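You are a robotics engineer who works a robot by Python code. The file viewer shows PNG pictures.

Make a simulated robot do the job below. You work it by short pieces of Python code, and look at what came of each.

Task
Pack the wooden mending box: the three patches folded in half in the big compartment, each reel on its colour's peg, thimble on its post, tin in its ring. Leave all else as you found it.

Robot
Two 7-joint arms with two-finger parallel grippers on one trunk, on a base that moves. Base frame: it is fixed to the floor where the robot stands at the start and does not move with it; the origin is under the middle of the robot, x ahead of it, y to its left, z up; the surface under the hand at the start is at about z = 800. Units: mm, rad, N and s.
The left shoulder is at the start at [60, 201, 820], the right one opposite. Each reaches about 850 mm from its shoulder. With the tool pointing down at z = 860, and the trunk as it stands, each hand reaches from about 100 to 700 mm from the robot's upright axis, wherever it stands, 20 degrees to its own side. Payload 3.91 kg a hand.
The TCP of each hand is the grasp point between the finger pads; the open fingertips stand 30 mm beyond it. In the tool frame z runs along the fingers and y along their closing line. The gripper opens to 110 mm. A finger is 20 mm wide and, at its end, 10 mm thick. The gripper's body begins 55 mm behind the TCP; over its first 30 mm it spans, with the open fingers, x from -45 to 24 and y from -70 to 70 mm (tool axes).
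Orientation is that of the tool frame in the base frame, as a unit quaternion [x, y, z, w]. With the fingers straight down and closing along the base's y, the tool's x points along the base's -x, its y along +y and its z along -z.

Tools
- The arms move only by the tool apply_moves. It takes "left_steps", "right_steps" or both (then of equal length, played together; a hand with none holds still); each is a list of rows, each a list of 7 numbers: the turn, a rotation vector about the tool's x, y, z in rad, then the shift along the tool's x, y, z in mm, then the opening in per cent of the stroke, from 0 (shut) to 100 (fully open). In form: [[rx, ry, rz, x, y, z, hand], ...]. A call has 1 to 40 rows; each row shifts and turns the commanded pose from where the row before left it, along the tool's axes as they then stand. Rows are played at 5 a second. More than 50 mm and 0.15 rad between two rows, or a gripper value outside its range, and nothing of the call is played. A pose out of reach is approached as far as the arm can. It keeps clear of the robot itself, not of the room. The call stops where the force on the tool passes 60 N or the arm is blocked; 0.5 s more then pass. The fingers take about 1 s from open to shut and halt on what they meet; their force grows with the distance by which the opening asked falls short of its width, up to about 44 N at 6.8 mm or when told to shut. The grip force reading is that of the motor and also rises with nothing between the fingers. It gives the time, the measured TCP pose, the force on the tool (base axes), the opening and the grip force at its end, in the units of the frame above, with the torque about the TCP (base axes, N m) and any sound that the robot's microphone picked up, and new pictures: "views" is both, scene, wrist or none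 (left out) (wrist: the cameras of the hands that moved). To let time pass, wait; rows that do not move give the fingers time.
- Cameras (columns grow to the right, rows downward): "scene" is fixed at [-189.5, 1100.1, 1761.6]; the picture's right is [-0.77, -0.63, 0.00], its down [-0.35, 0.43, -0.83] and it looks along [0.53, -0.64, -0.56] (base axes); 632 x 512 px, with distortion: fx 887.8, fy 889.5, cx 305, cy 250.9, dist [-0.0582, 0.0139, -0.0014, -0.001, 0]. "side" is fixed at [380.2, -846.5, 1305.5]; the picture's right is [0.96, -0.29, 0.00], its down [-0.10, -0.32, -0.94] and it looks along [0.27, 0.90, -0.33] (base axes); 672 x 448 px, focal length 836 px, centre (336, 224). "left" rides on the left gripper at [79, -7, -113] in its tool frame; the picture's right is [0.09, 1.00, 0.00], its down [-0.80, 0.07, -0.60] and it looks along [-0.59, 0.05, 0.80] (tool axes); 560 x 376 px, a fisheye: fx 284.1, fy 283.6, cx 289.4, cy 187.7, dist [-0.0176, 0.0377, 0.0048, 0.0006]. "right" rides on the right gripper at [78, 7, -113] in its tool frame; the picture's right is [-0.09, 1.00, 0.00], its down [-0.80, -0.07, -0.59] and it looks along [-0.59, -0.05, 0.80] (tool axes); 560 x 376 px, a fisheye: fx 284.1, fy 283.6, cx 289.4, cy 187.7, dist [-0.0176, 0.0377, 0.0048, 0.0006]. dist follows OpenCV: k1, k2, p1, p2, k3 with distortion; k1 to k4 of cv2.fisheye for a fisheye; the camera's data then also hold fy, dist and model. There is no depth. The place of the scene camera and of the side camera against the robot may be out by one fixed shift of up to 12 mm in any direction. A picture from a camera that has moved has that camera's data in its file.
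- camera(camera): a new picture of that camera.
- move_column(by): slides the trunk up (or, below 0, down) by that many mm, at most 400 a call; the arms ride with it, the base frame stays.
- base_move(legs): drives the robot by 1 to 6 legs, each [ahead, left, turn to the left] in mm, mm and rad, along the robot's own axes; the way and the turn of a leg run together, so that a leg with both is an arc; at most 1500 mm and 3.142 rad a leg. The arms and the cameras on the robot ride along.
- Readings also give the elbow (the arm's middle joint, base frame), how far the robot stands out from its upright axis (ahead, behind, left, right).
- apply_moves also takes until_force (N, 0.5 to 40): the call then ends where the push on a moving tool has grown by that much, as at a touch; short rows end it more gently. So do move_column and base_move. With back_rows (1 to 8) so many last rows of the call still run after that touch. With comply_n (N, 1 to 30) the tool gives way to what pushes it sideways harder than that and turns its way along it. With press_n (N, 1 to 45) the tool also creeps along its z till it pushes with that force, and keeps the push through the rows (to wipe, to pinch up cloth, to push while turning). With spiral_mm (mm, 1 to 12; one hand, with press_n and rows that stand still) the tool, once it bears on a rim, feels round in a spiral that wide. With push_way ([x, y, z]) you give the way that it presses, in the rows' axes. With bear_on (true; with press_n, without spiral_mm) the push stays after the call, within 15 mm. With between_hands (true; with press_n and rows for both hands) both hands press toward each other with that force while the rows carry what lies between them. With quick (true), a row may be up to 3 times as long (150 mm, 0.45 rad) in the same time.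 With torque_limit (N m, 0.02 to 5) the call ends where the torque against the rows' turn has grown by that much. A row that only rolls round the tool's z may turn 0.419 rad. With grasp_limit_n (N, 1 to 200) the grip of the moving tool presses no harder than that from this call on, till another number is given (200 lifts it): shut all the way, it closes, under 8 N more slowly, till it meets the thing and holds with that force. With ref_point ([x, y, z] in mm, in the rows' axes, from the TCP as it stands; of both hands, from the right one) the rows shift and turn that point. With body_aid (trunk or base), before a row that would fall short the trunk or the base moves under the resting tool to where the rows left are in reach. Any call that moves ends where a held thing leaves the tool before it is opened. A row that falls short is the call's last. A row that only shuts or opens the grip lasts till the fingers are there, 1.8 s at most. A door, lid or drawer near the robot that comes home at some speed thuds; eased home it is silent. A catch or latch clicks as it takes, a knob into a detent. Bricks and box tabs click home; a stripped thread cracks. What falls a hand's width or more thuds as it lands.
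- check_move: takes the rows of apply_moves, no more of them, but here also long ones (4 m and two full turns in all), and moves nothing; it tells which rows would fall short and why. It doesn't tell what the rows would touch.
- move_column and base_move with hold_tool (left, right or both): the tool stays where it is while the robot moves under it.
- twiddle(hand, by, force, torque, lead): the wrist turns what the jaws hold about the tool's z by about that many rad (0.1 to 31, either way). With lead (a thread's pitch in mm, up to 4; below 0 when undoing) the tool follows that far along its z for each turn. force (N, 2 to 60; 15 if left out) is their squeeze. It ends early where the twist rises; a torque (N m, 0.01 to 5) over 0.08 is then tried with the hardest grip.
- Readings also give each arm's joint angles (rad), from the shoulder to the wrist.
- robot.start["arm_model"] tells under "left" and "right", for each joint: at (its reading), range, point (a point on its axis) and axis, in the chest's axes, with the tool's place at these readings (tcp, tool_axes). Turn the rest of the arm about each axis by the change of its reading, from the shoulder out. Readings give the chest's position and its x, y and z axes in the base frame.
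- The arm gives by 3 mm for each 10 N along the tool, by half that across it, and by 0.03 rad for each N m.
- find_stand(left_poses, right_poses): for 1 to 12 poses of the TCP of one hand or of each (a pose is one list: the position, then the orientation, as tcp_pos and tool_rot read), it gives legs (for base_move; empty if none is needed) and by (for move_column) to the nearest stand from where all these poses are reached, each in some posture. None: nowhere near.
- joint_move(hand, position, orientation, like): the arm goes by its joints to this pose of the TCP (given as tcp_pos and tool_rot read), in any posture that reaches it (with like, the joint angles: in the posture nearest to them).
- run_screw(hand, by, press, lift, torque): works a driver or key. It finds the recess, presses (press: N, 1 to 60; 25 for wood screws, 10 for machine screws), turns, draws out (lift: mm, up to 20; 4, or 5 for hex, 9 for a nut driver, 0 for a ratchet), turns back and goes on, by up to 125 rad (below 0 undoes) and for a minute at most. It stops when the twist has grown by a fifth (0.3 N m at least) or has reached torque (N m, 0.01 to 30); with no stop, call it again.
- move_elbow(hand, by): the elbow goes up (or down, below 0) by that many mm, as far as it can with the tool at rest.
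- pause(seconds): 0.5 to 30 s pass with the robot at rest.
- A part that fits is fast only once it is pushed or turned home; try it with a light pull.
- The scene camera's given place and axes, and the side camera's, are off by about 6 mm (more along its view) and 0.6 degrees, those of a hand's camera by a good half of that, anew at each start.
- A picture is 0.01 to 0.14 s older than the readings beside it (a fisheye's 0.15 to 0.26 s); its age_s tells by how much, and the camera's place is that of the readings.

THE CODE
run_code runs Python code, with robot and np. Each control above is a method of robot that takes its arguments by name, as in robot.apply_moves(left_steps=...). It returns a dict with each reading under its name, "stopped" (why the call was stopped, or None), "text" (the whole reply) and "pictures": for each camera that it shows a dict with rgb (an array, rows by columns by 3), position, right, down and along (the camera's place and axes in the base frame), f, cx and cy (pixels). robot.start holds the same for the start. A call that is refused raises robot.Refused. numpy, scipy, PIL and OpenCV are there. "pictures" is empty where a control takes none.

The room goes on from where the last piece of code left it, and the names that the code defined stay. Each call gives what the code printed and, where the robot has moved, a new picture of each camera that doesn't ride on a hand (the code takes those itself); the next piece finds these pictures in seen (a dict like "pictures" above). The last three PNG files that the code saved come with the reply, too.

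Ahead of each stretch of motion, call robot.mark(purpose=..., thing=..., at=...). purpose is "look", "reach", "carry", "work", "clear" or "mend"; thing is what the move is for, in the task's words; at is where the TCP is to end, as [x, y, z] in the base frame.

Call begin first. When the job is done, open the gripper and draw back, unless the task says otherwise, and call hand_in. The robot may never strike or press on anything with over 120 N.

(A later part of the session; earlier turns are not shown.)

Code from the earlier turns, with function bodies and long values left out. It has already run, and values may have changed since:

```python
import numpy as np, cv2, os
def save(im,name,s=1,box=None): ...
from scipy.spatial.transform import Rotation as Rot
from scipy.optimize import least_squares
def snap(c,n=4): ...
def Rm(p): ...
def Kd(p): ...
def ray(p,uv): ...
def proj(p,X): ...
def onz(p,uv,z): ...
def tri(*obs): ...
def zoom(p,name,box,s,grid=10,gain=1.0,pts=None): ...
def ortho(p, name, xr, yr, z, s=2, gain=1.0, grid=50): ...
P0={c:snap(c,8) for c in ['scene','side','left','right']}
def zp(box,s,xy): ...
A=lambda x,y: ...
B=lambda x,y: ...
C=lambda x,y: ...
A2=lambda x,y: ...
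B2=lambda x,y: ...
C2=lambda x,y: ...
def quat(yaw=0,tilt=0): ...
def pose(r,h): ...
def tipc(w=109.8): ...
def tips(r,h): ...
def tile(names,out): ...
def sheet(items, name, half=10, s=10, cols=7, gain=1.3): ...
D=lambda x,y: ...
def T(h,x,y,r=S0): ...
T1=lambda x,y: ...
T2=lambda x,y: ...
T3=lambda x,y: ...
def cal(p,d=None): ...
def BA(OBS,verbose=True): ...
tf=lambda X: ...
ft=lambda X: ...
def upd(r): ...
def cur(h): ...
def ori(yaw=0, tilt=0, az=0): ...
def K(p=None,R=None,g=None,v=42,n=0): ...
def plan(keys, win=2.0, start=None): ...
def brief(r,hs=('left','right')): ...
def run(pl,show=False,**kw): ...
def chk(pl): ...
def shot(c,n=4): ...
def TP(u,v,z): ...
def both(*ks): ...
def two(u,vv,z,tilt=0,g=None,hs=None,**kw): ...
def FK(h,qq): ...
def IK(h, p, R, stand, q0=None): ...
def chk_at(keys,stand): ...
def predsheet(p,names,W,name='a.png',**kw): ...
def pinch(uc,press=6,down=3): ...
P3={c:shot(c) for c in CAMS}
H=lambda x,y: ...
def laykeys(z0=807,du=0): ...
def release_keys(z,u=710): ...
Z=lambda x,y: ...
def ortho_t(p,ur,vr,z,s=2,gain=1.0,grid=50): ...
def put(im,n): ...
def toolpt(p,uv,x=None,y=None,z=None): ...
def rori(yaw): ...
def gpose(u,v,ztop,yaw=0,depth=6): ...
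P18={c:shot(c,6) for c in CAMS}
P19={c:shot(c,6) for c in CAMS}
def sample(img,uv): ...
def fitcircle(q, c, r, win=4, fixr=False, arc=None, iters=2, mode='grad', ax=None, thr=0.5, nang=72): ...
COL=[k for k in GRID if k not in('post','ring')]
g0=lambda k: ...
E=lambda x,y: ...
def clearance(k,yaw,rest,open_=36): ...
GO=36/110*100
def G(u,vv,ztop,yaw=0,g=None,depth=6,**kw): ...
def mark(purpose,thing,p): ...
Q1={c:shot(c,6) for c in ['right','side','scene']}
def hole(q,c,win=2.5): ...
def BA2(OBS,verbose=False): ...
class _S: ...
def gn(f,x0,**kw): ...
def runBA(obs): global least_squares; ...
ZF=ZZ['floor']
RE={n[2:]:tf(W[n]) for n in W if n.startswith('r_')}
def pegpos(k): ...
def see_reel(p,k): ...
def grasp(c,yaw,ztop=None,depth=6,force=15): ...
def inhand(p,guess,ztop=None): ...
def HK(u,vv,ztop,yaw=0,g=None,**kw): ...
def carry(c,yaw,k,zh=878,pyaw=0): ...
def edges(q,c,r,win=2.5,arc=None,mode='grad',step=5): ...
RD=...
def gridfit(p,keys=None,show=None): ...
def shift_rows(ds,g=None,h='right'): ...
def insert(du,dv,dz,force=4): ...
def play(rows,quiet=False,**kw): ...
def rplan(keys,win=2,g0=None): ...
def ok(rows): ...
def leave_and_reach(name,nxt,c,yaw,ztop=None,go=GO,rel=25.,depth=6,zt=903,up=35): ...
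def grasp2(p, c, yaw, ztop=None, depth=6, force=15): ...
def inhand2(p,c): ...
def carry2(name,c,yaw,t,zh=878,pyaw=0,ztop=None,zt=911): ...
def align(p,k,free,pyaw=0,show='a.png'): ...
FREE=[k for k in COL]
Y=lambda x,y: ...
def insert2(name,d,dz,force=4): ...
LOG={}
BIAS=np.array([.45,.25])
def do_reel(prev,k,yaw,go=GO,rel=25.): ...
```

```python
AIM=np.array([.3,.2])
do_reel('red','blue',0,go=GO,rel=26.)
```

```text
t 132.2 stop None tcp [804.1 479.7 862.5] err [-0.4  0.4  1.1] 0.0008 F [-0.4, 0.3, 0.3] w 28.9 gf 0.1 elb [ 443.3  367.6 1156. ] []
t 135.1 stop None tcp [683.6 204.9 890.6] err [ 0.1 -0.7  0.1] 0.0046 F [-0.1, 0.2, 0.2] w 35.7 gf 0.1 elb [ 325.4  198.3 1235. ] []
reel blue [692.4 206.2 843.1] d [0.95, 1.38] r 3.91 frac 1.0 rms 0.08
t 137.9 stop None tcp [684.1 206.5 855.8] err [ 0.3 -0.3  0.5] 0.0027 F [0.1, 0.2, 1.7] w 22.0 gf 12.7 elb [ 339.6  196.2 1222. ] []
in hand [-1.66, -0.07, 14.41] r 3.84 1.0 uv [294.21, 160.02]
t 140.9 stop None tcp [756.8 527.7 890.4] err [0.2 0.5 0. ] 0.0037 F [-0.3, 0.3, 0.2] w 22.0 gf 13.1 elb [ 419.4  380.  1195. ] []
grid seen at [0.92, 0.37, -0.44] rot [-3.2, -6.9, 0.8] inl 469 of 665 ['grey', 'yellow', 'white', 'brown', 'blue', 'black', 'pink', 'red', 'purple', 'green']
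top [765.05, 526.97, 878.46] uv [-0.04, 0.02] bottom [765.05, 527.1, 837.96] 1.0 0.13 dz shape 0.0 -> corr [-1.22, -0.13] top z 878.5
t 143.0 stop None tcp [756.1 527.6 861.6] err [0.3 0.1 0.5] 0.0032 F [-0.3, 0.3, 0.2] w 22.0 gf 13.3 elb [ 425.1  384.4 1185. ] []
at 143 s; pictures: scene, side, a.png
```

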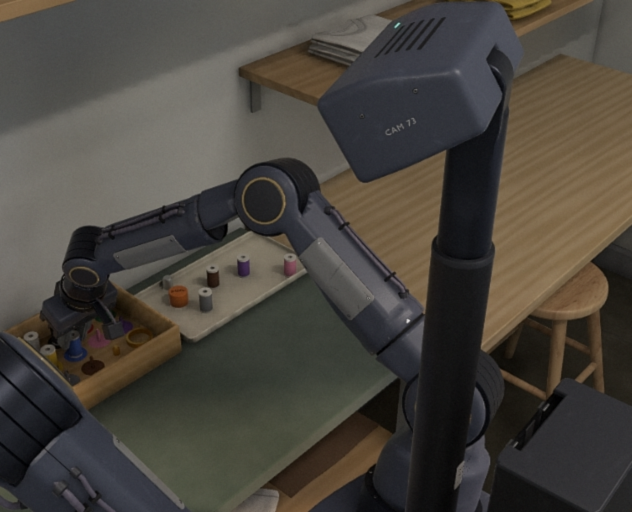

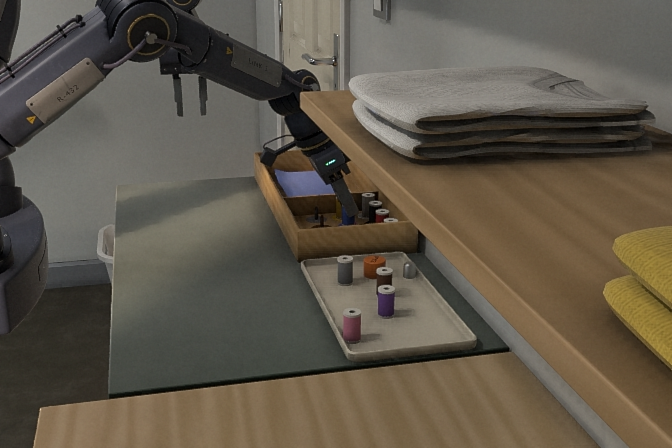

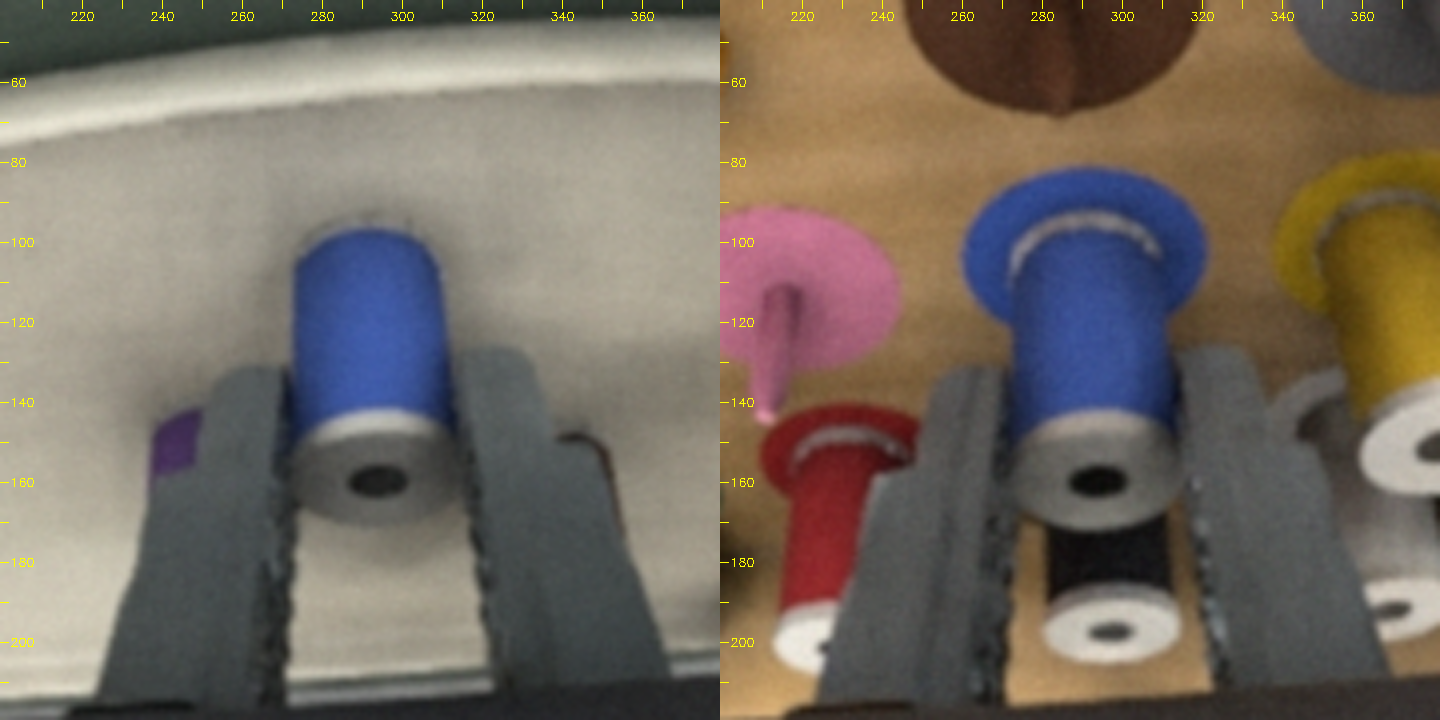

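```python
do_reel('blue','pink',-18,go=GO,rel=26.)
```

```text
t 143.8 stop None tcp [756.3 527.4 861.7] err [ 0.4 -0.1  0.5] 0.0021 F [-0.4, 0.3, 0.1] w 28.1 gf 0.0 elb [ 426.1  384.5 1185. ] []
t 147.8 stop None tcp [659.9 118.9 890.2] err [-0.6  0.4 -0.3] 0.0024 F [-0.5, 0.5, 0.2] w 34.2 gf 0.0 elb [ 314.6  194.6 1241. ] []
reel pink [668.  115.9 843.1] d [0.29, 0.52] r 3.91 frac 1.0 rms 0.08
t 150.5 stop None tcp [660.6 119.  855. ] err [ 0.1  0.8 -0.3] 0.0031 F [-0.2, 0.3, 0.2] w 20.9 gf 12.6 elb [ 329.8  192.6 1228. ] []
in hand [-2.18, -0.08, 14.28] r 3.78 1.0 uv [294.22, 161.39]
t 154.2 stop None tcp [756.3 479.6 890. ] err [-0.  0. -0.] 0.0031 F [-0.4, 0.2, 0.2] w 20.9 gf 12.1 elb [ 412.5  348.5 1204. ] []
grid seen at [0.87, -1.04, 0.08] rot [-4.8, -1.0, 1.2] inl 443 of 670 ['grey', 'yellow', 'white', 'brown', 'blue', 'black', 'pink', 'red', 'purple', 'green']
top [764.07, 480.17, 877.89] uv [-0.03, -0.01] bottom [764.08, 480.29, 837.39] 1.0 0.14 dz shape -0.02 -> corr [-0.06, -1.03] top z 877.9
t 156.2 stop None tcp [756.5 478.5 861.2] err [-0.2 -0.3 -0.1] 0.0023 F [-0.3, 0.4, 0.2] w 20.9 gf 12.5 elb [ 420.3  352.  1193. ] []
at 156 s; pictures: scene, side, a.png
```

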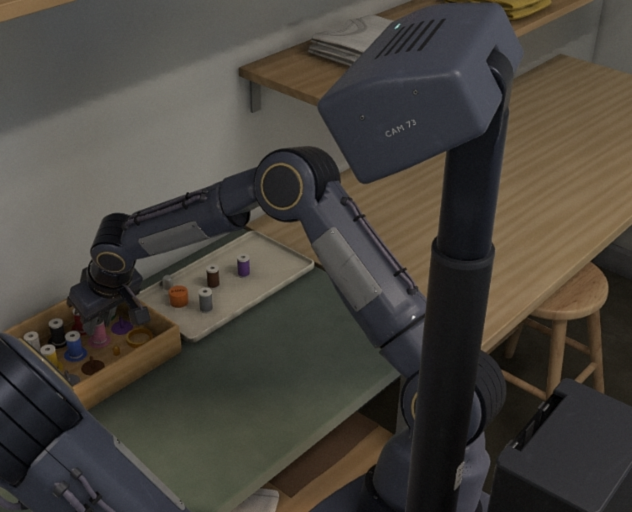

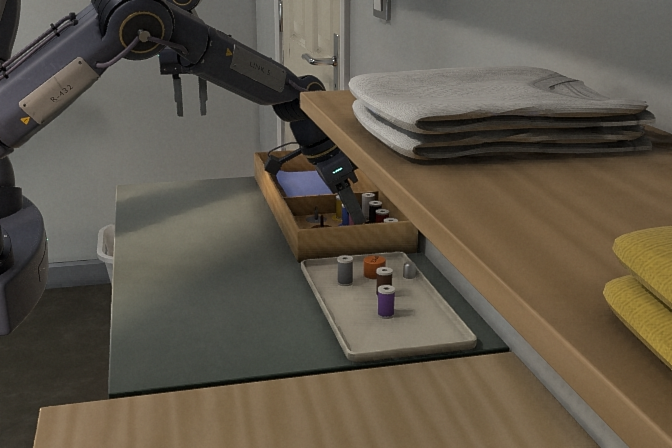

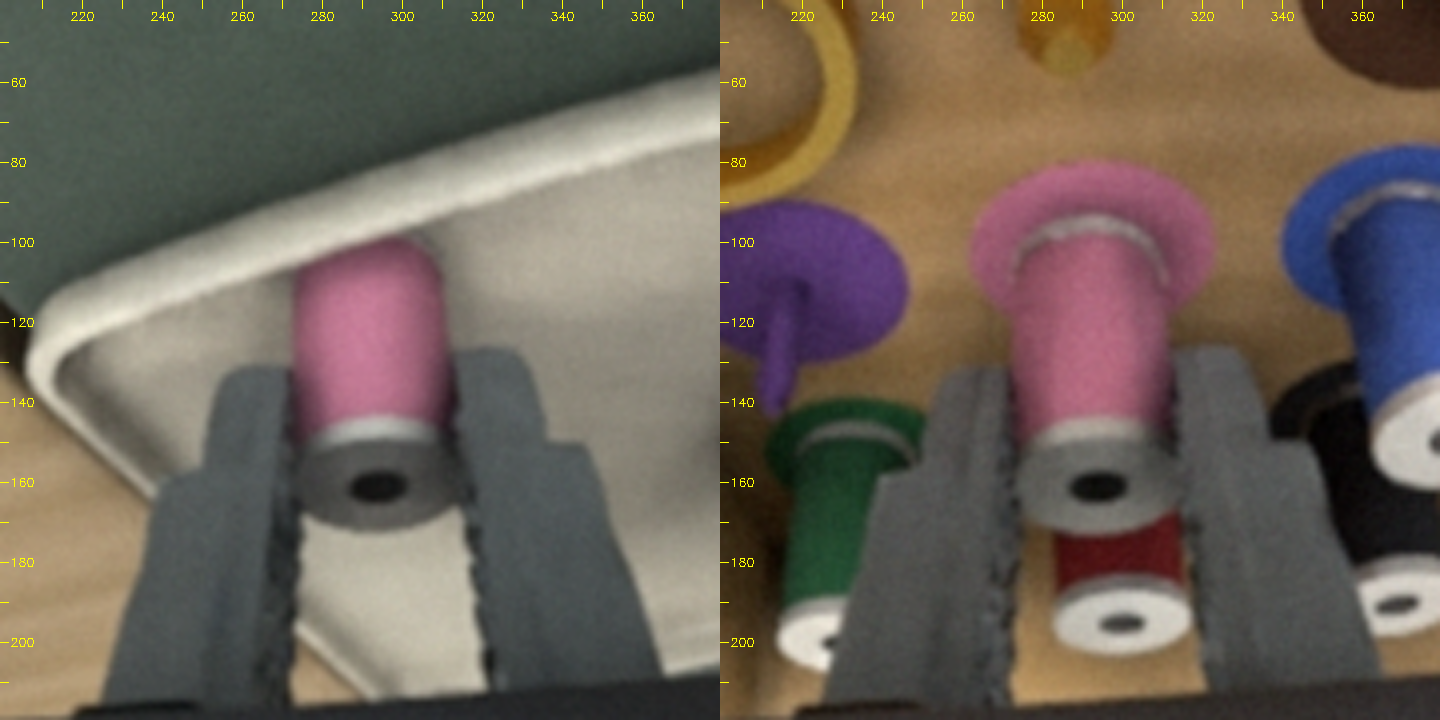

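```python
do_reel('pink','purple',0,go=GO,rel=26.)
```

```text
t 156.8 stop None tcp [756.6 478.2 861.3] err [-0.1 -0.5 -0. ] 0.0017 F [-0.3, 0.3, 0.3] w 28.9 gf 0.1 elb [ 421.3  352.1 1193. ] []
t 160.2 stop None tcp [721.8 176.3 890.4] err [-0.6  0.8  0.2] 0.0015 F [-0.5, 0.4, 0.1] w 35.7 gf 0.0 elb [ 348.2  186.8 1206. ] []
reel purple [730.3 176.9 843.1] d [0.09, 1.93] r 3.89 frac 1.0 rms 0.08
t 163.1 stop None tcp [722.  177.  856.4] err [-0.2  0.7  1.1] 0.0084 F [0.5, 0.2, 2.6] w 22.0 gf 13.0 elb [ 359.4  185.5 1193.9] []
in hand [-1.53, -0.24, 14.71] r 3.81 0.97 uv [294.19, 159.66]
t 166.7 stop None tcp [757.2 432.  890.8] err [0.3 0.  0.1] 0.0067 F [-0.2, 0.1, 0.1] w 22.0 gf 12.7 elb [ 407.3  322.1 1209. ] []
grid seen at [0.79, -0.71, 0.08] rot [-6.0, -2.8, 0.9] inl 439 of 680 ['grey', 'yellow', 'white', 'brown', 'blue', 'black', 'pink', 'red', 'purple', 'green']
top [764.6, 432.09, 878.06] uv [-0.01, -0.02] bottom [764.96, 431.87, 837.56] 1.0 0.09 dz shape -0.61 -> corr [-1.04, -0.33] top z 877.7
t 168.6 stop None tcp [756.  431.9 862.1] err [-0.4  0.  -0.1] 0.0043 F [-0.3, 0.2, 0.2] w 22.0 gf 12.6 elb [ 415.1  325.6 1200. ] []
at 169 s; pictures: scene, side, a.png
```

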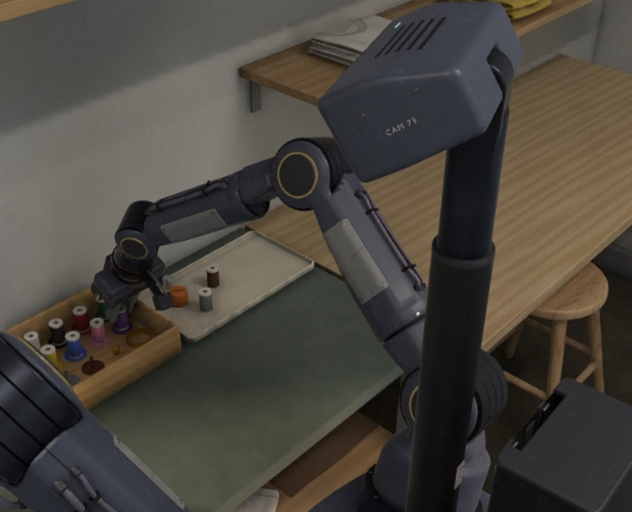

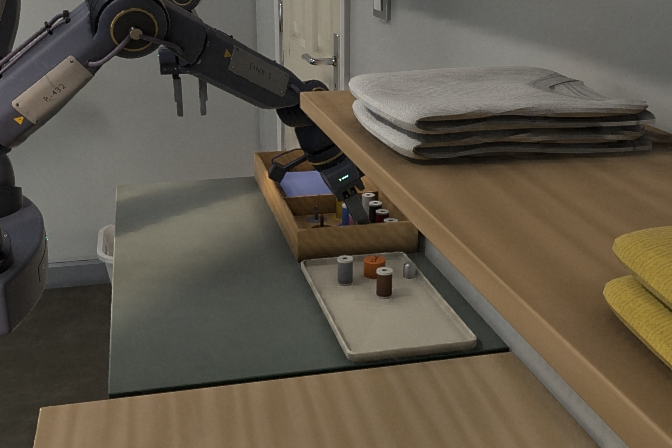

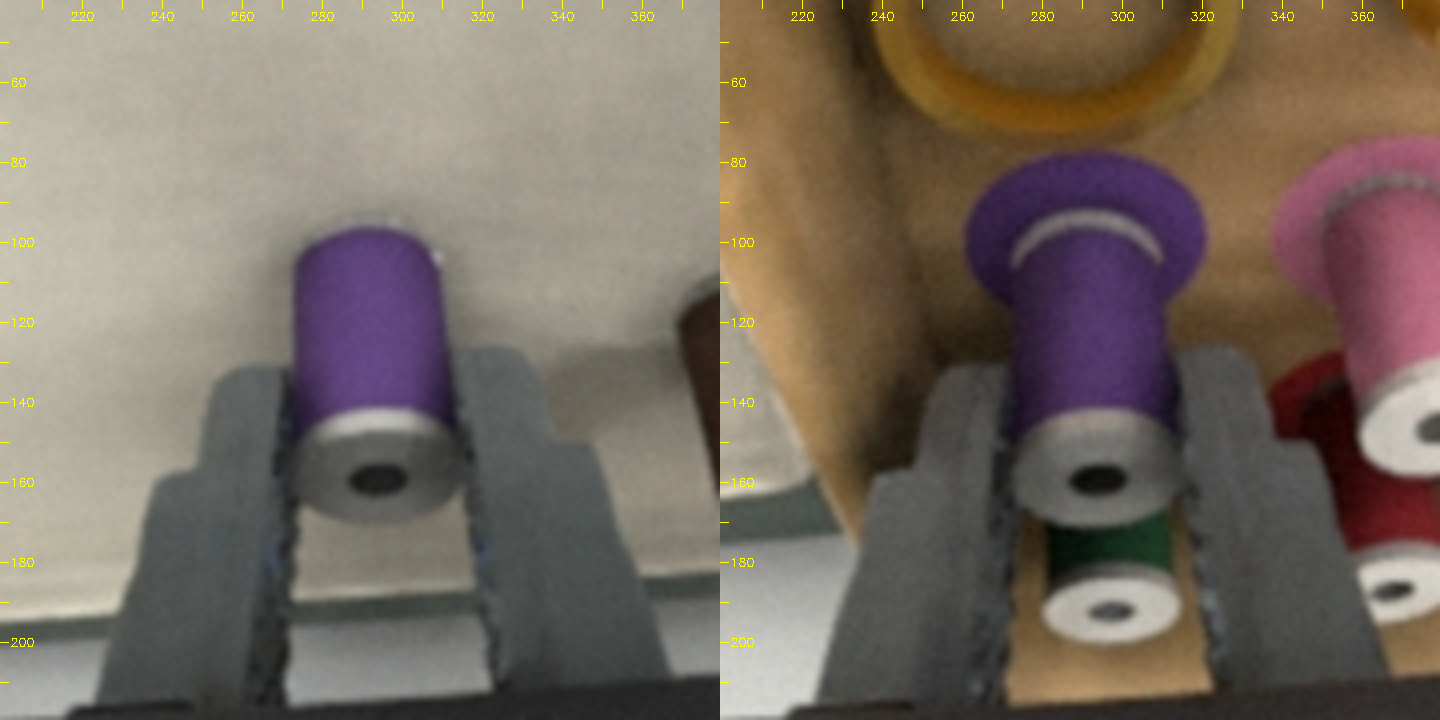

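```python
do_reel('purple','grey',0,go=GO,rel=25.)
```

```text
t 169.2 stop None tcp [757.  432.3 862.5] err [0.7 0.4 0.3] 0.0032 F [-0.5, 0.3, 0.3] w 27.0 gf 0.0 elb [ 415.   326.6 1199. ] []
t 171.2 stop None tcp [693.8 294.  890.1] err [ 0.  -0.3 -0.3] 0.0031 F [-0.5, 0.6, 0.1] w 33.8 gf 0.1 elb [ 345.8  237.8 1242. ] []
reel grey [700.4 293.5 843.1] d [-1.11, -0.11] r 3.84 frac 1.0 rms 0.07
t 173.9 stop None tcp [692.  293.2 855.7] err [ 0.  -0.5  0.4] 0.0033 F [0.4, 0.3, 2.3] w 22.0 gf 13.2 elb [ 359.7  239.7 1231. ] []
in hand [-3.69, -0.18, 15.33] r 3.73 1.0 uv [294.46, 162.44]
t 176.6 stop None tcp [706.4 575.4 890.7] err [-0.   0.6  0.4] 0.0031 F [-0.5, 0.3, 0.1] w 22.0 gf 12.6 elb [ 397.9  402.6 1218. ] []
grid seen at [-4.02, -0.48, -5.65] rot [-10.0, 23.5, 3.9] inl 368 of 720 ['grey', 'yellow', 'white', 'brown', 'blue', 'black', 'pink', 'red', 'purple', 'green']
top [714.13, 575.48, 884.01] uv [0.03, -0.11] bottom [715.41, 575.21, 843.51] 1.0 0.1 dz shape -2.18 -> corr [-0.59, -0.73] top z 882.8
t 179.3 stop stopped in row 9 (right hand): the force on the tool changed by as much as was asked; the commanded pose now lies on the row's line, as far along as the tool got tcp [707.2 574.9 859.6] err [1.  0.4 2.8] 0.0023 F [-0.9, 0.6, 0.3] w 22.0 gf 12.5 elb [ 406.4  410.2 1207. ] []
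at 179 s; pictures: scene, side, a.png
```

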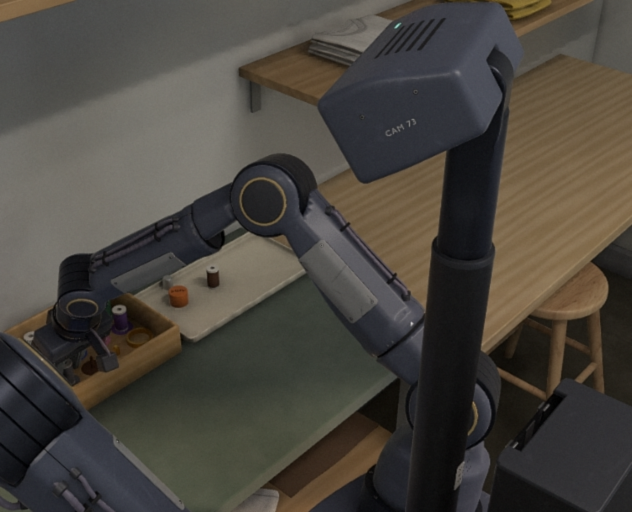

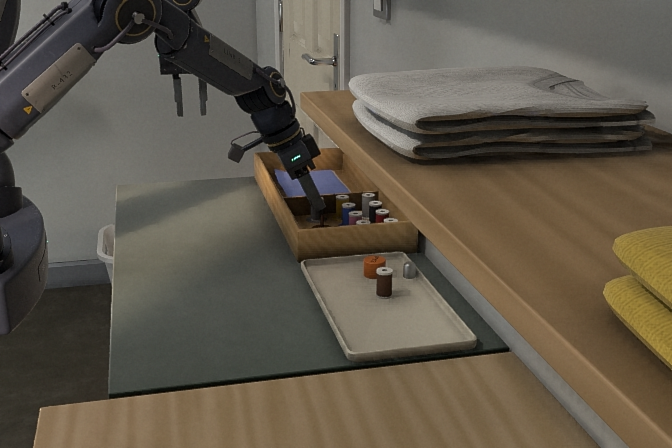

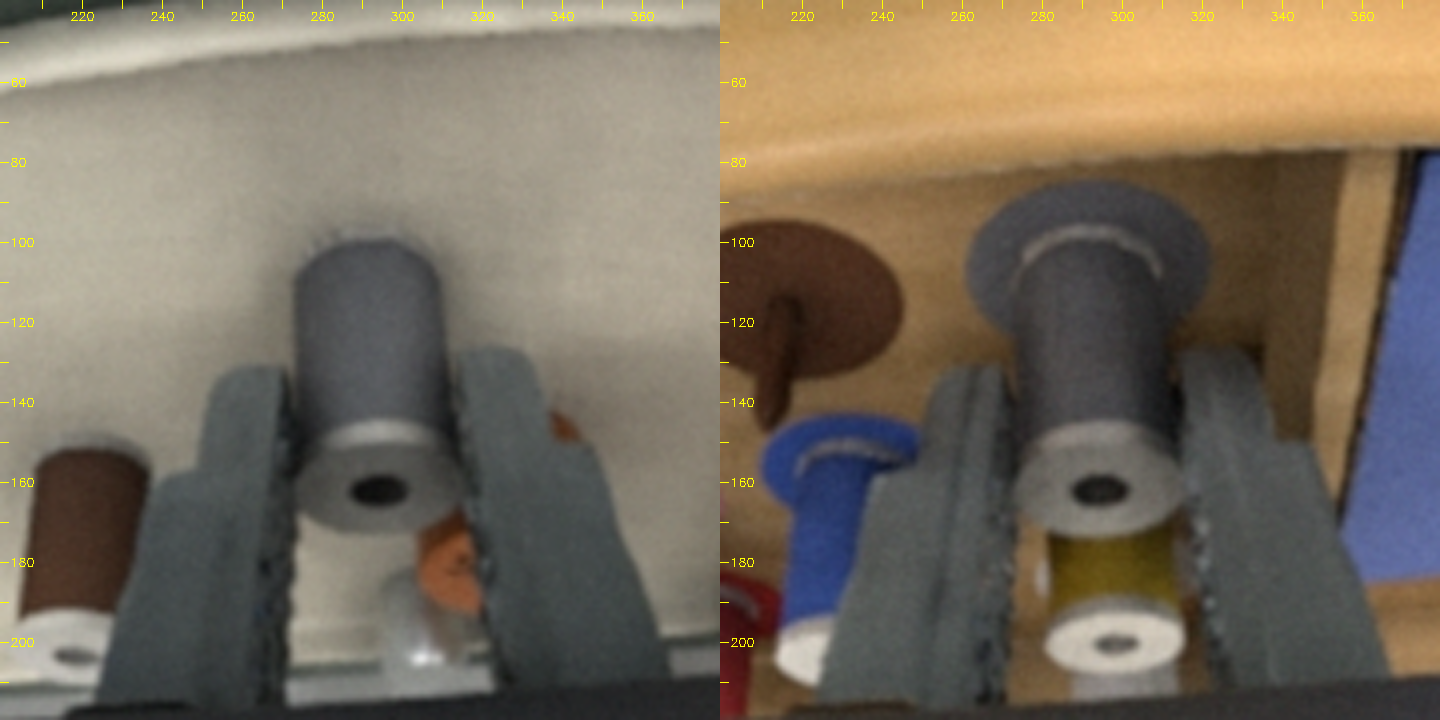

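```python
PLACED=['black','white','green','yellow','red','blue','pink','purple']
def visible(q,X,placed,held=True):
    o=q['position']; vis=np.ones(len(X),bool); s=np.linspace(0.01,.5,70)
    Pp=tf((X[:,None,:]+s[None,:,None]*(o-X)[:,None,:]).reshape(-1,3)).reshape(len(X),len(s),3)
    for k in placed: vis&=~((np.linalg.norm(Pp[...,:2]-pegpos(k),axis=2)<14.5)&(Pp[...,2]<851)).any(1)
    vis&=~(((Pp[...,0]<657)&(Pp[...,0]>644)|(Pp[...,1]<406)&(Pp[...,1]>394))&(Pp[...,2]<858)).any(1)
    uv=np.atleast_2d(proj(q,X))
    vis&=(uv[:,1]<195)
    if held: vis&=~((uv[:,1]>88)&(abs(uv[:,0]-292)<26)|(uv[:,1]>120)&(abs(uv[:,0]-292)<52)|(uv[:,1]>145)&(abs(uv[:,0]-292)<78))
    return vis
def gridfit(p,keys=None,show=None,placed=None,held=True):
    placed=PLACED if placed is None else placed
    q=cal(p); t=np.r_[ft([1,-.5,0]),ft([-4,-3,0])]; t0=t.copy()
    def mk(t):
        q2=dict(q); Rr=Rot.from_rotvec(t[3:]/1000); q2['position']=q['position']-t[:3]
        for n in('right','down','along'): q2[n]=Rr.apply(q[n])
        return q2
    for win in (3.2,2,1.2):
        q2=mk(t); E={}
        for k in COL:
            e=edges(q2,TP(*pegpos(k),ZF),RD[k],win)
            if len(e)>4:
                e=e[visible(q2,onz(q2,e,ZF),placed,held)]
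                if len(e)>6: E[k]=e
        Dn={k:ray(q,e) for k,e in E.items()}
        def f(x):
            o=q['position']-x[:3]; out=[]
            for k,d in Dn.items():
                d=Rot.from_rotvec(x[3:]/1000).apply(d); X=o+d*((ZF-o[2])/d[:,2])[:,None]
                e=(np.linalg.norm(X-TP(*pegpos(k),ZF),axis=1)-RD[k])/.3; out.append(.6*np.sign(e)*np.sqrt(np.log1p(e*e)))
            return np.concatenate(out+[(x-t0)[3:]/2.5,(x-t0)[:3]/.6])
        t=least_squares(f,t).x
    res=f(t)[:-6]
    if show: zoom(p,show,(60,0,520,220),3,gain=1.4,pts=np.concatenate(list(E.values())))
    print('grid seen at',tf(t[:3]).round(2).tolist(),'rot',tf(t[3:]).round(1).tolist(),'inl',int((abs(res)<.6).sum()),'of',len(res),list(E))
    return mk(t)
gridfit(LOG['grey']['hover'],show='b.png'); align(LOG['grey']['hover'],'grey',FREE,show=None); print(pegpos('grey'))
qe=gridfit(LOG['grey']['end']); print(tf(hole(qe,TP(*pegpos('grey'),848.6))['c']))
```

```text
grid seen at [-0.09, 0.03, -0.82] rot [-5.9, -7.2, 1.0] inl 226 of 278 ['grey', 'brown', 'blue', 'pink', 'red', 'purple', 'green']
grid seen at [-0.09, 0.03, -0.82] rot [-5.9, -7.2, 1.0] inl 226 of 278 ['grey', 'brown', 'blue', 'pink', 'red', 'purple', 'green']
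top [718.24, 574.79, 879.18] uv [0.03, -0.09] bottom [718.33, 574.73, 838.68] 1.0 0.11 dz shape -0.15 -> corr [-2.5, -0.25] top z 879.1
[715.9 574.5]
grid seen at [0.4, 0.21, -0.11] rot [-3.4, -4.6, -0.3] inl 142 of 224 ['grey', 'brown', 'blue', 'pink', 'red', 'purple', 'green']
[715.7 574.3 848.6]
at 179 s; pictures: b.png
```

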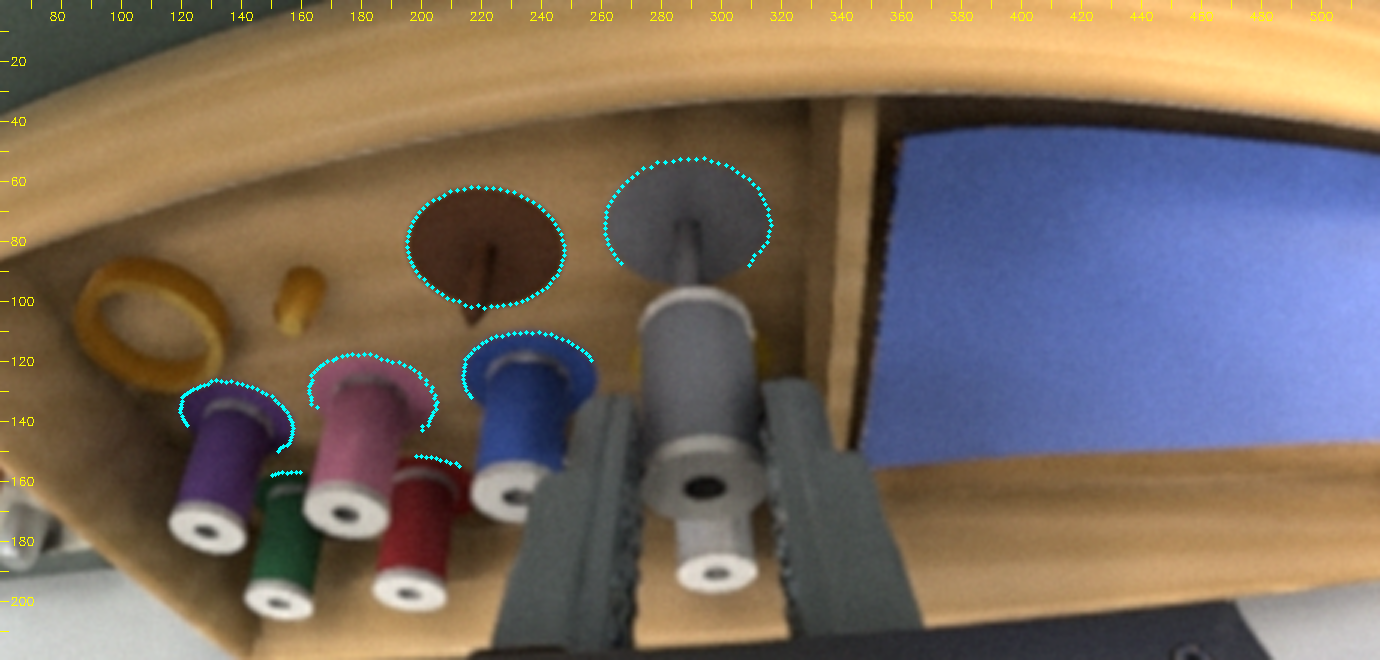

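```python
PLACED.append('grey'); AIM=np.array([-.3,.2])
do_reel('grey','brown',0,go=GO,rel=25.)
save(LOG['brown']['pre']['rgb'],'b.png',2)
```

```text
t 179.8 stop None tcp [707.4 574.7 859.8] err [ 0.2 -0.2  0.2] 0.002 F [-0.4, 0.2, 0.4] w 27.4 gf 0.0 elb [ 406.4  410.2 1207. ] []
t 183.4 stop None tcp [735.8 237.3 890.1] err [-1.7 -0.3 -0.4] 0.0047 F [-0.5, 0.3, 0.0] w 35.3 gf 0.0 elb [ 365.3  216.  1210. ] []
reel brown [746.5 238.1 843.1] d [1.08, 1.03] r 3.87 frac 1.0 rms 0.08
t 186.6 stop None tcp [738.7 237.7 854.7] err [-0.7 -0.6 -0.6] 0.0049 F [-0.3, 0.2, 0.7] w 21.7 gf 13.1 elb [ 379.3  217.  1196. ] []
in hand [-2.38, -0.27, 14.18] r 3.74 1.0 uv [294.28, 161.69]
t 190.4 stop None tcp [707.1 526.9 889.1] err [-0.5 -0.4 -0.7] 0.0026 F [-0.6, 0.4, 0.2] w 21.7 gf 13.3 elb [ 391.7  375.1 1229. ] []
grid seen at [0.29, -0.22, -0.08] rot [-3.0, -3.8, -0.8] inl 161 of 204 ['grey', 'yellow', 'brown', 'pink', 'purple', 'green']
top [716.14, 526.39, 877.33] uv [-0.18, -0.05] bottom [716.07, 526.51, 836.83] 1.0 0.11 dz shape 0.13 -> corr [0.12, 0.26] top z 877.4
t 192.3 stop None tcp [707.9 527.7 860.9] err [-0.3  0.1 -0.6] 0.0045 F [-0.3, 0.3, 0.1] w 21.7 gf 12.6 elb [ 400.2  382.7 1218. ] []
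at 192 s; pictures: scene, side, a.png, b.png
```

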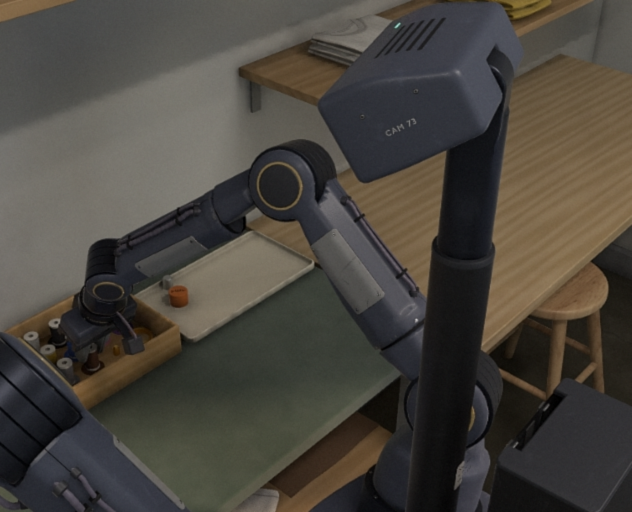

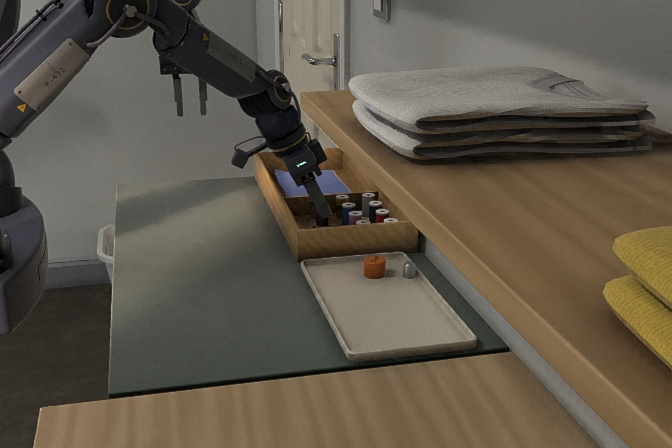

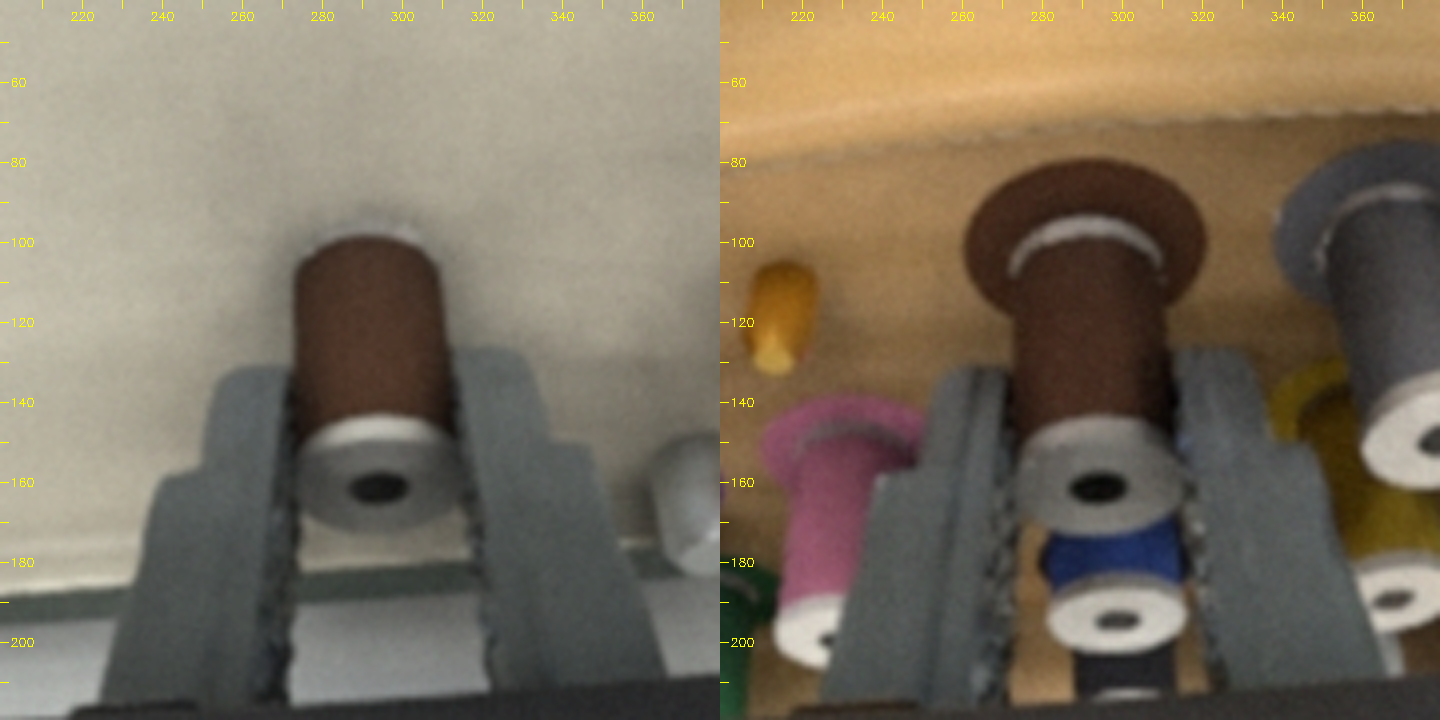

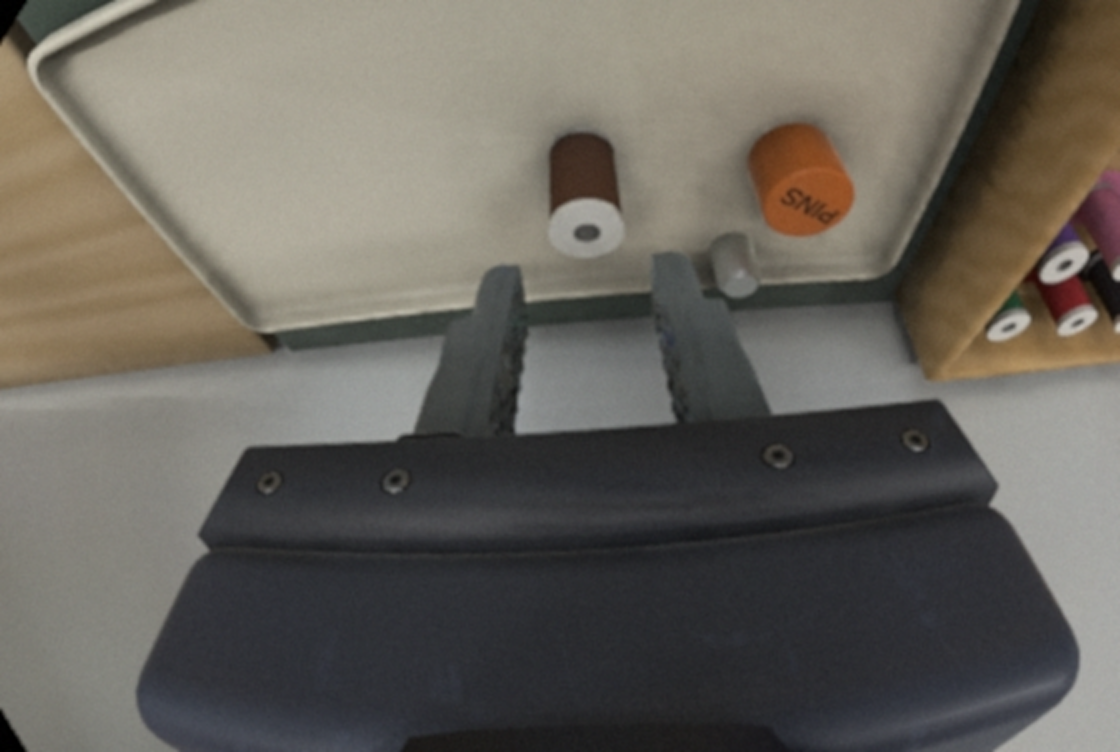

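```python
sd_=shot('side',8); sc_=shot('scene',8)
pics=[('gr pre',LOG['green']['pre']),('gr grasp',LOG['green']['grasp']),('Q1',Q1['right']),('br pre',LOG['brown']['pre']),('pu pre',LOG['purple']['pre']),('side',sd_),('scene',sc_),('3l',P3['left'])]
TH=np.array([801.3,296.,815]); 
it=[(n,p,proj(cal(p),ft(TH))) for n,p in pics]
sheet(it,'a.png',half=25,s=7,cols=4,gain=1.4)
for a in it: print(a[0],a[2])
pics2=[('19',P19['right']),('18',P18['right']),('pink hov',LOG['pink']['hover']),('blue end',LOG['blue']['end']),('br hov',LOG['brown']['hover']),('br end',LOG['brown']['end']),('pu end',LOG['purple']['end']),('scene',P0['scene'])]
it2=[(n,p,proj(cal(p),TP(*pegpos('post'),816))) for n,p in pics2]
sheet(it2,'b.png',half=25,s=7,cols=4,gain=1.6)
```

```text
gr pre [405.1  92.3]
gr grasp [421.4 129. ]
Q1 [506.2  19.4]
br pre [365.9 132.1]
pu pre [426.9 139. ]
side [408.7 268.9]
scene [168.  281.4]
3l [509.2 116.6]
at 192 s; pictures: a.png, b.png
```

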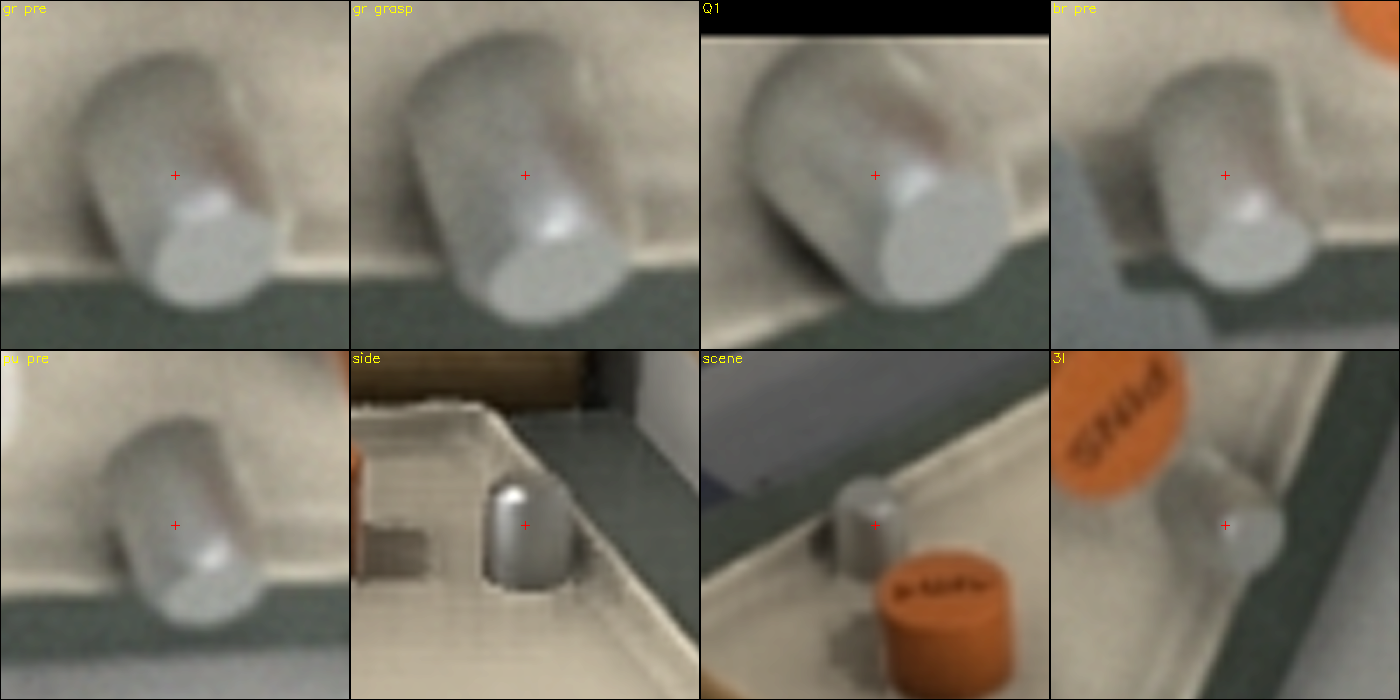

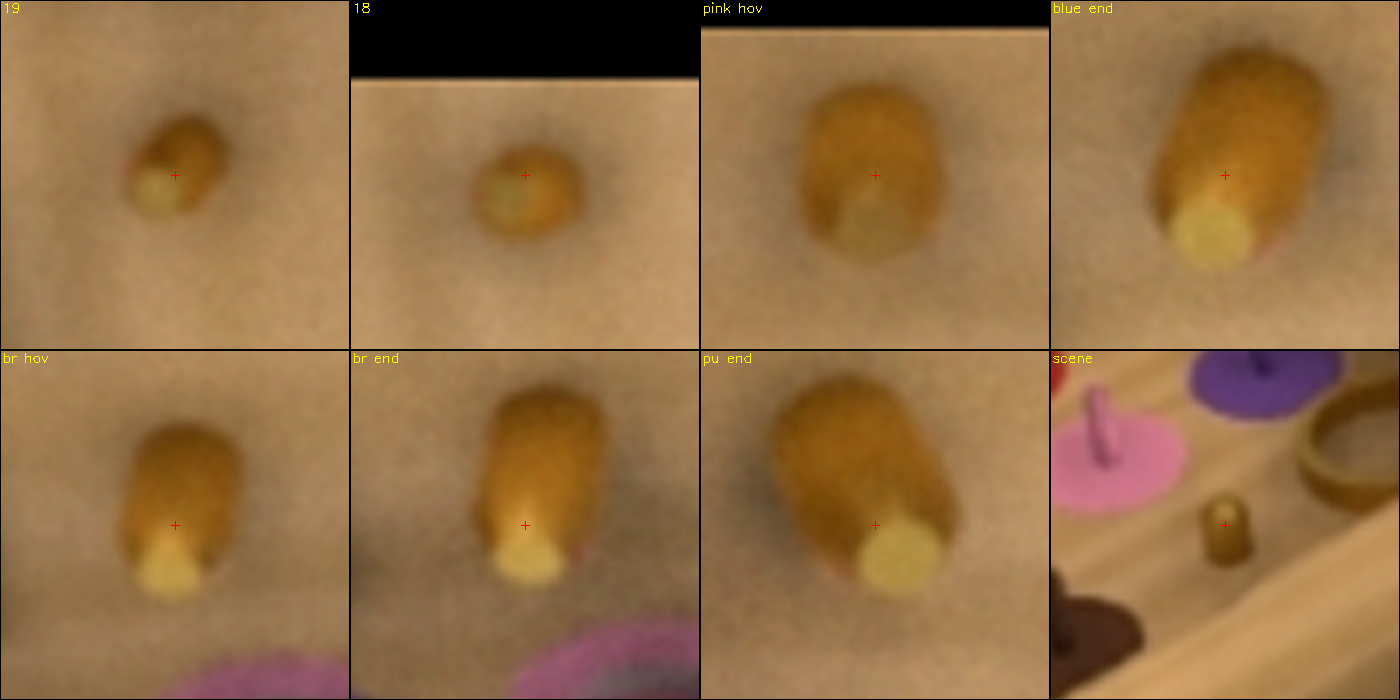

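```python
def sp(items,i,x,y,half=25,s=7,cols=4):
    return items[i][2]+np.array([x-(i%cols)*2*half*s-half*s,y-(i//cols)*2*half*s-half*s])/s
tp=[(0,215,262),(1,555,278),(2,944,240),(3,1252,256),(4,205,595),(5,529,482),(6,869,492),(7,1256,540)]
X,res=tri(*[(cal(it[i][1]),sp(it,i,x,y)) for i,x,y in tp]); THT=tf(X); print('thimble top',THT,np.round(res,1))
for i in (0,1,2,3):
    q=cal(it[i][1]); c=onz(q,sp(it,*tp[i]),THT[2]); f=fitcircle(q,c,6.2,win=1.5); fb=fitcircle(q,f['c']-[0,0,THT[2]-803],9,win=2,arc=[(130,290)])
    print(tf(f['c']),round(f['r'],2),round(f['frac'],2),'bottom',tf(fb['c']),round(fb['r'],2),round(fb['frac'],2))
s_=cal(sd_); print('width side',np.linalg.norm(onz(s_,sp(it,5,484,560),807)-onz(s_,sp(it,5,573,555),807)))
pl0=['black','white','green','yellow','red']
qs=[gridfit(pics2[0][1],placed=[],held=False),None,gridfit(pics2[2][1],placed=pl0+['blue']),gridfit(pics2[3][1],placed=pl0),gridfit(pics2[4][1]),gridfit(pics2[5][1]),gridfit(pics2[6][1],placed=pl0+['blue','pink'])]
tp2=[(0,157,192),(2,872,230),(3,1212,234),(4,168,572),(5,527,560),(6,900,558)]
X,res=tri(*[(qs[i],sp(it2,i,x,y)) for i,x,y in tp2]); POST=tf(X); print('post top',POST,np.round(res,1),pegpos('post'))
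for i in (3,6):
    f=fitcircle(qs[i],TP(POST[0],POST[1],ZF),5.3,win=1.8,arc=[(100,260)]); print('post foot',tf(f['c']),f['r'])
zoom(P19['right'],'t1.png',(235,0,310,80),7,gain=1.5); zoom(LOG['pink']['hover'],'t2.png',(150,0,260,80),7,gain=1.5); tile(['t1.png','t2.png'],'a.png')
for z in (816,818,820):
  for q in (qs[0],qs[2],qs[4],qs[6]):
    f=fitcircle(q,TP(*pegpos('ring'),z),18.5,win=1.6,arc=[(-80,80)]); f2=fitcircle(q,TP(*pegpos('ring'),z),22.5,win=1.6,arc=[(-80,120)])
    if f and f2: print(z,tf(f['c']),round(f['r'],2),round(f['frac'],2),tf(f2['c']),round(f2['r'],2),round(f2['frac'],2))
```

```text
thimble top [802.3 296.8 825.5] [1.1 1.  0.2 0.9 0.4 0.9 0.5 1.4]
[803.3 297.9 825.5] 7.15 0.71 bottom [803.5 298.  803. ] 9.2 0.79
[803.3 296.8 825.5] 7.05 0.74 bottom [803.5 297.1 803. ] 9.18 0.91
[801.8 297.3 825.5] 7.27 0.71 bottom [805.3 301.3 803. ] 14.05 0.45
[803.  297.5 825.5] 7.19 0.72 bottom [803.2 297.6 803. ] 9.05 0.82
width side 19.6427580277644
grid seen at [0.58, -0.89, -0.31] rot [-3.0, -0.9, -0.2] inl 536 of 720 ['grey', 'yellow', 'white', 'brown', 'blue', 'black', 'pink', 'red', 'purple', 'green']
grid seen at [1.19, -0.85, 0.29] rot [-3.9, -3.0, 1.4] inl 339 of 377 ['grey', 'yellow', 'white', 'brown', 'blue', 'black', 'pink', 'purple', 'green']
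grid seen at [0.6, 0.05, -0.11] rot [-4.5, -4.5, 1.0] inl 359 of 448 ['grey', 'yellow', 'brown', 'blue', 'pink', 'red', 'purple', 'green']
grid seen at [0.29, -0.22, -0.08] rot [-3.0, -3.8, -0.8] inl 161 of 204 ['grey', 'yellow', 'brown', 'pink', 'purple', 'green']
grid seen at [-0.03, 0.29, -1.33] rot [-4.9, -8.3, -2.0] inl 125 of 166 ['grey', 'brown', 'pink', 'purple', 'green']
grid seen at [0.08, -0.47, -2.21] rot [-4.9, -7.0, -0.2] inl 303 of 364 ['grey', 'yellow', 'white', 'brown', 'blue', 'black', 'pink', 'purple']
post top [716.3 479.1 823.7] [0.  0.1 0.1 0.1 0.1 0.1] [716.3 479. ]
post foot [716.5 479.2 808.1] 5.662608642370766
post foot [716.1 479.1 808.1] 5.461554756581528
816 [716.9 431.5 816. ] 17.79 1.0 [716.8 431.2 816. ] 21.96 0.9
816 [717.1 431.  816. ] 17.99 0.94 [717.2 431.  816. ] 22.04 0.95
816 [717.3 430.  816. ] 18.52 0.61 [717.2 430.6 816. ] 22.18 0.9
816 [717.5 431.6 816. ] 17.81 0.88 [717.1 431.4 816. ] 22.05 0.8
818 [716.3 431.3 818. ] 17.65 1.0 [716.3 431.  818. ] 21.73 0.88
818 [716.1 431.8 818. ] 17.69 0.94 [716.1 431.7 818. ] 21.73 0.93
818 [718.2 430.  818. ] 18.82 0.7 [715.4 432.  818. ] 21.84 0.93
818 [716.2 431.6 818. ] 17.55 0.88 [715.8 431.5 818. ] 21.63 0.83
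820 [715.8 431.1 820. ] 17.45 1.0 [715.7 430.8 820. ] 21.49 0.88
820 [717.3 430.3 820. ] 18.48 0.52 [714.5 431.5 820. ] 22.35 0.78
820 [716.6 431.5 820. ] 18.49 0.48 [712.7 431.  820. ] 23.73 0.76
820 [714.4 431.6 820. ] 21.3 0.79 [714.9 431.2 820. ] 21.61 0.76
at 192 s; pictures: a.png
```

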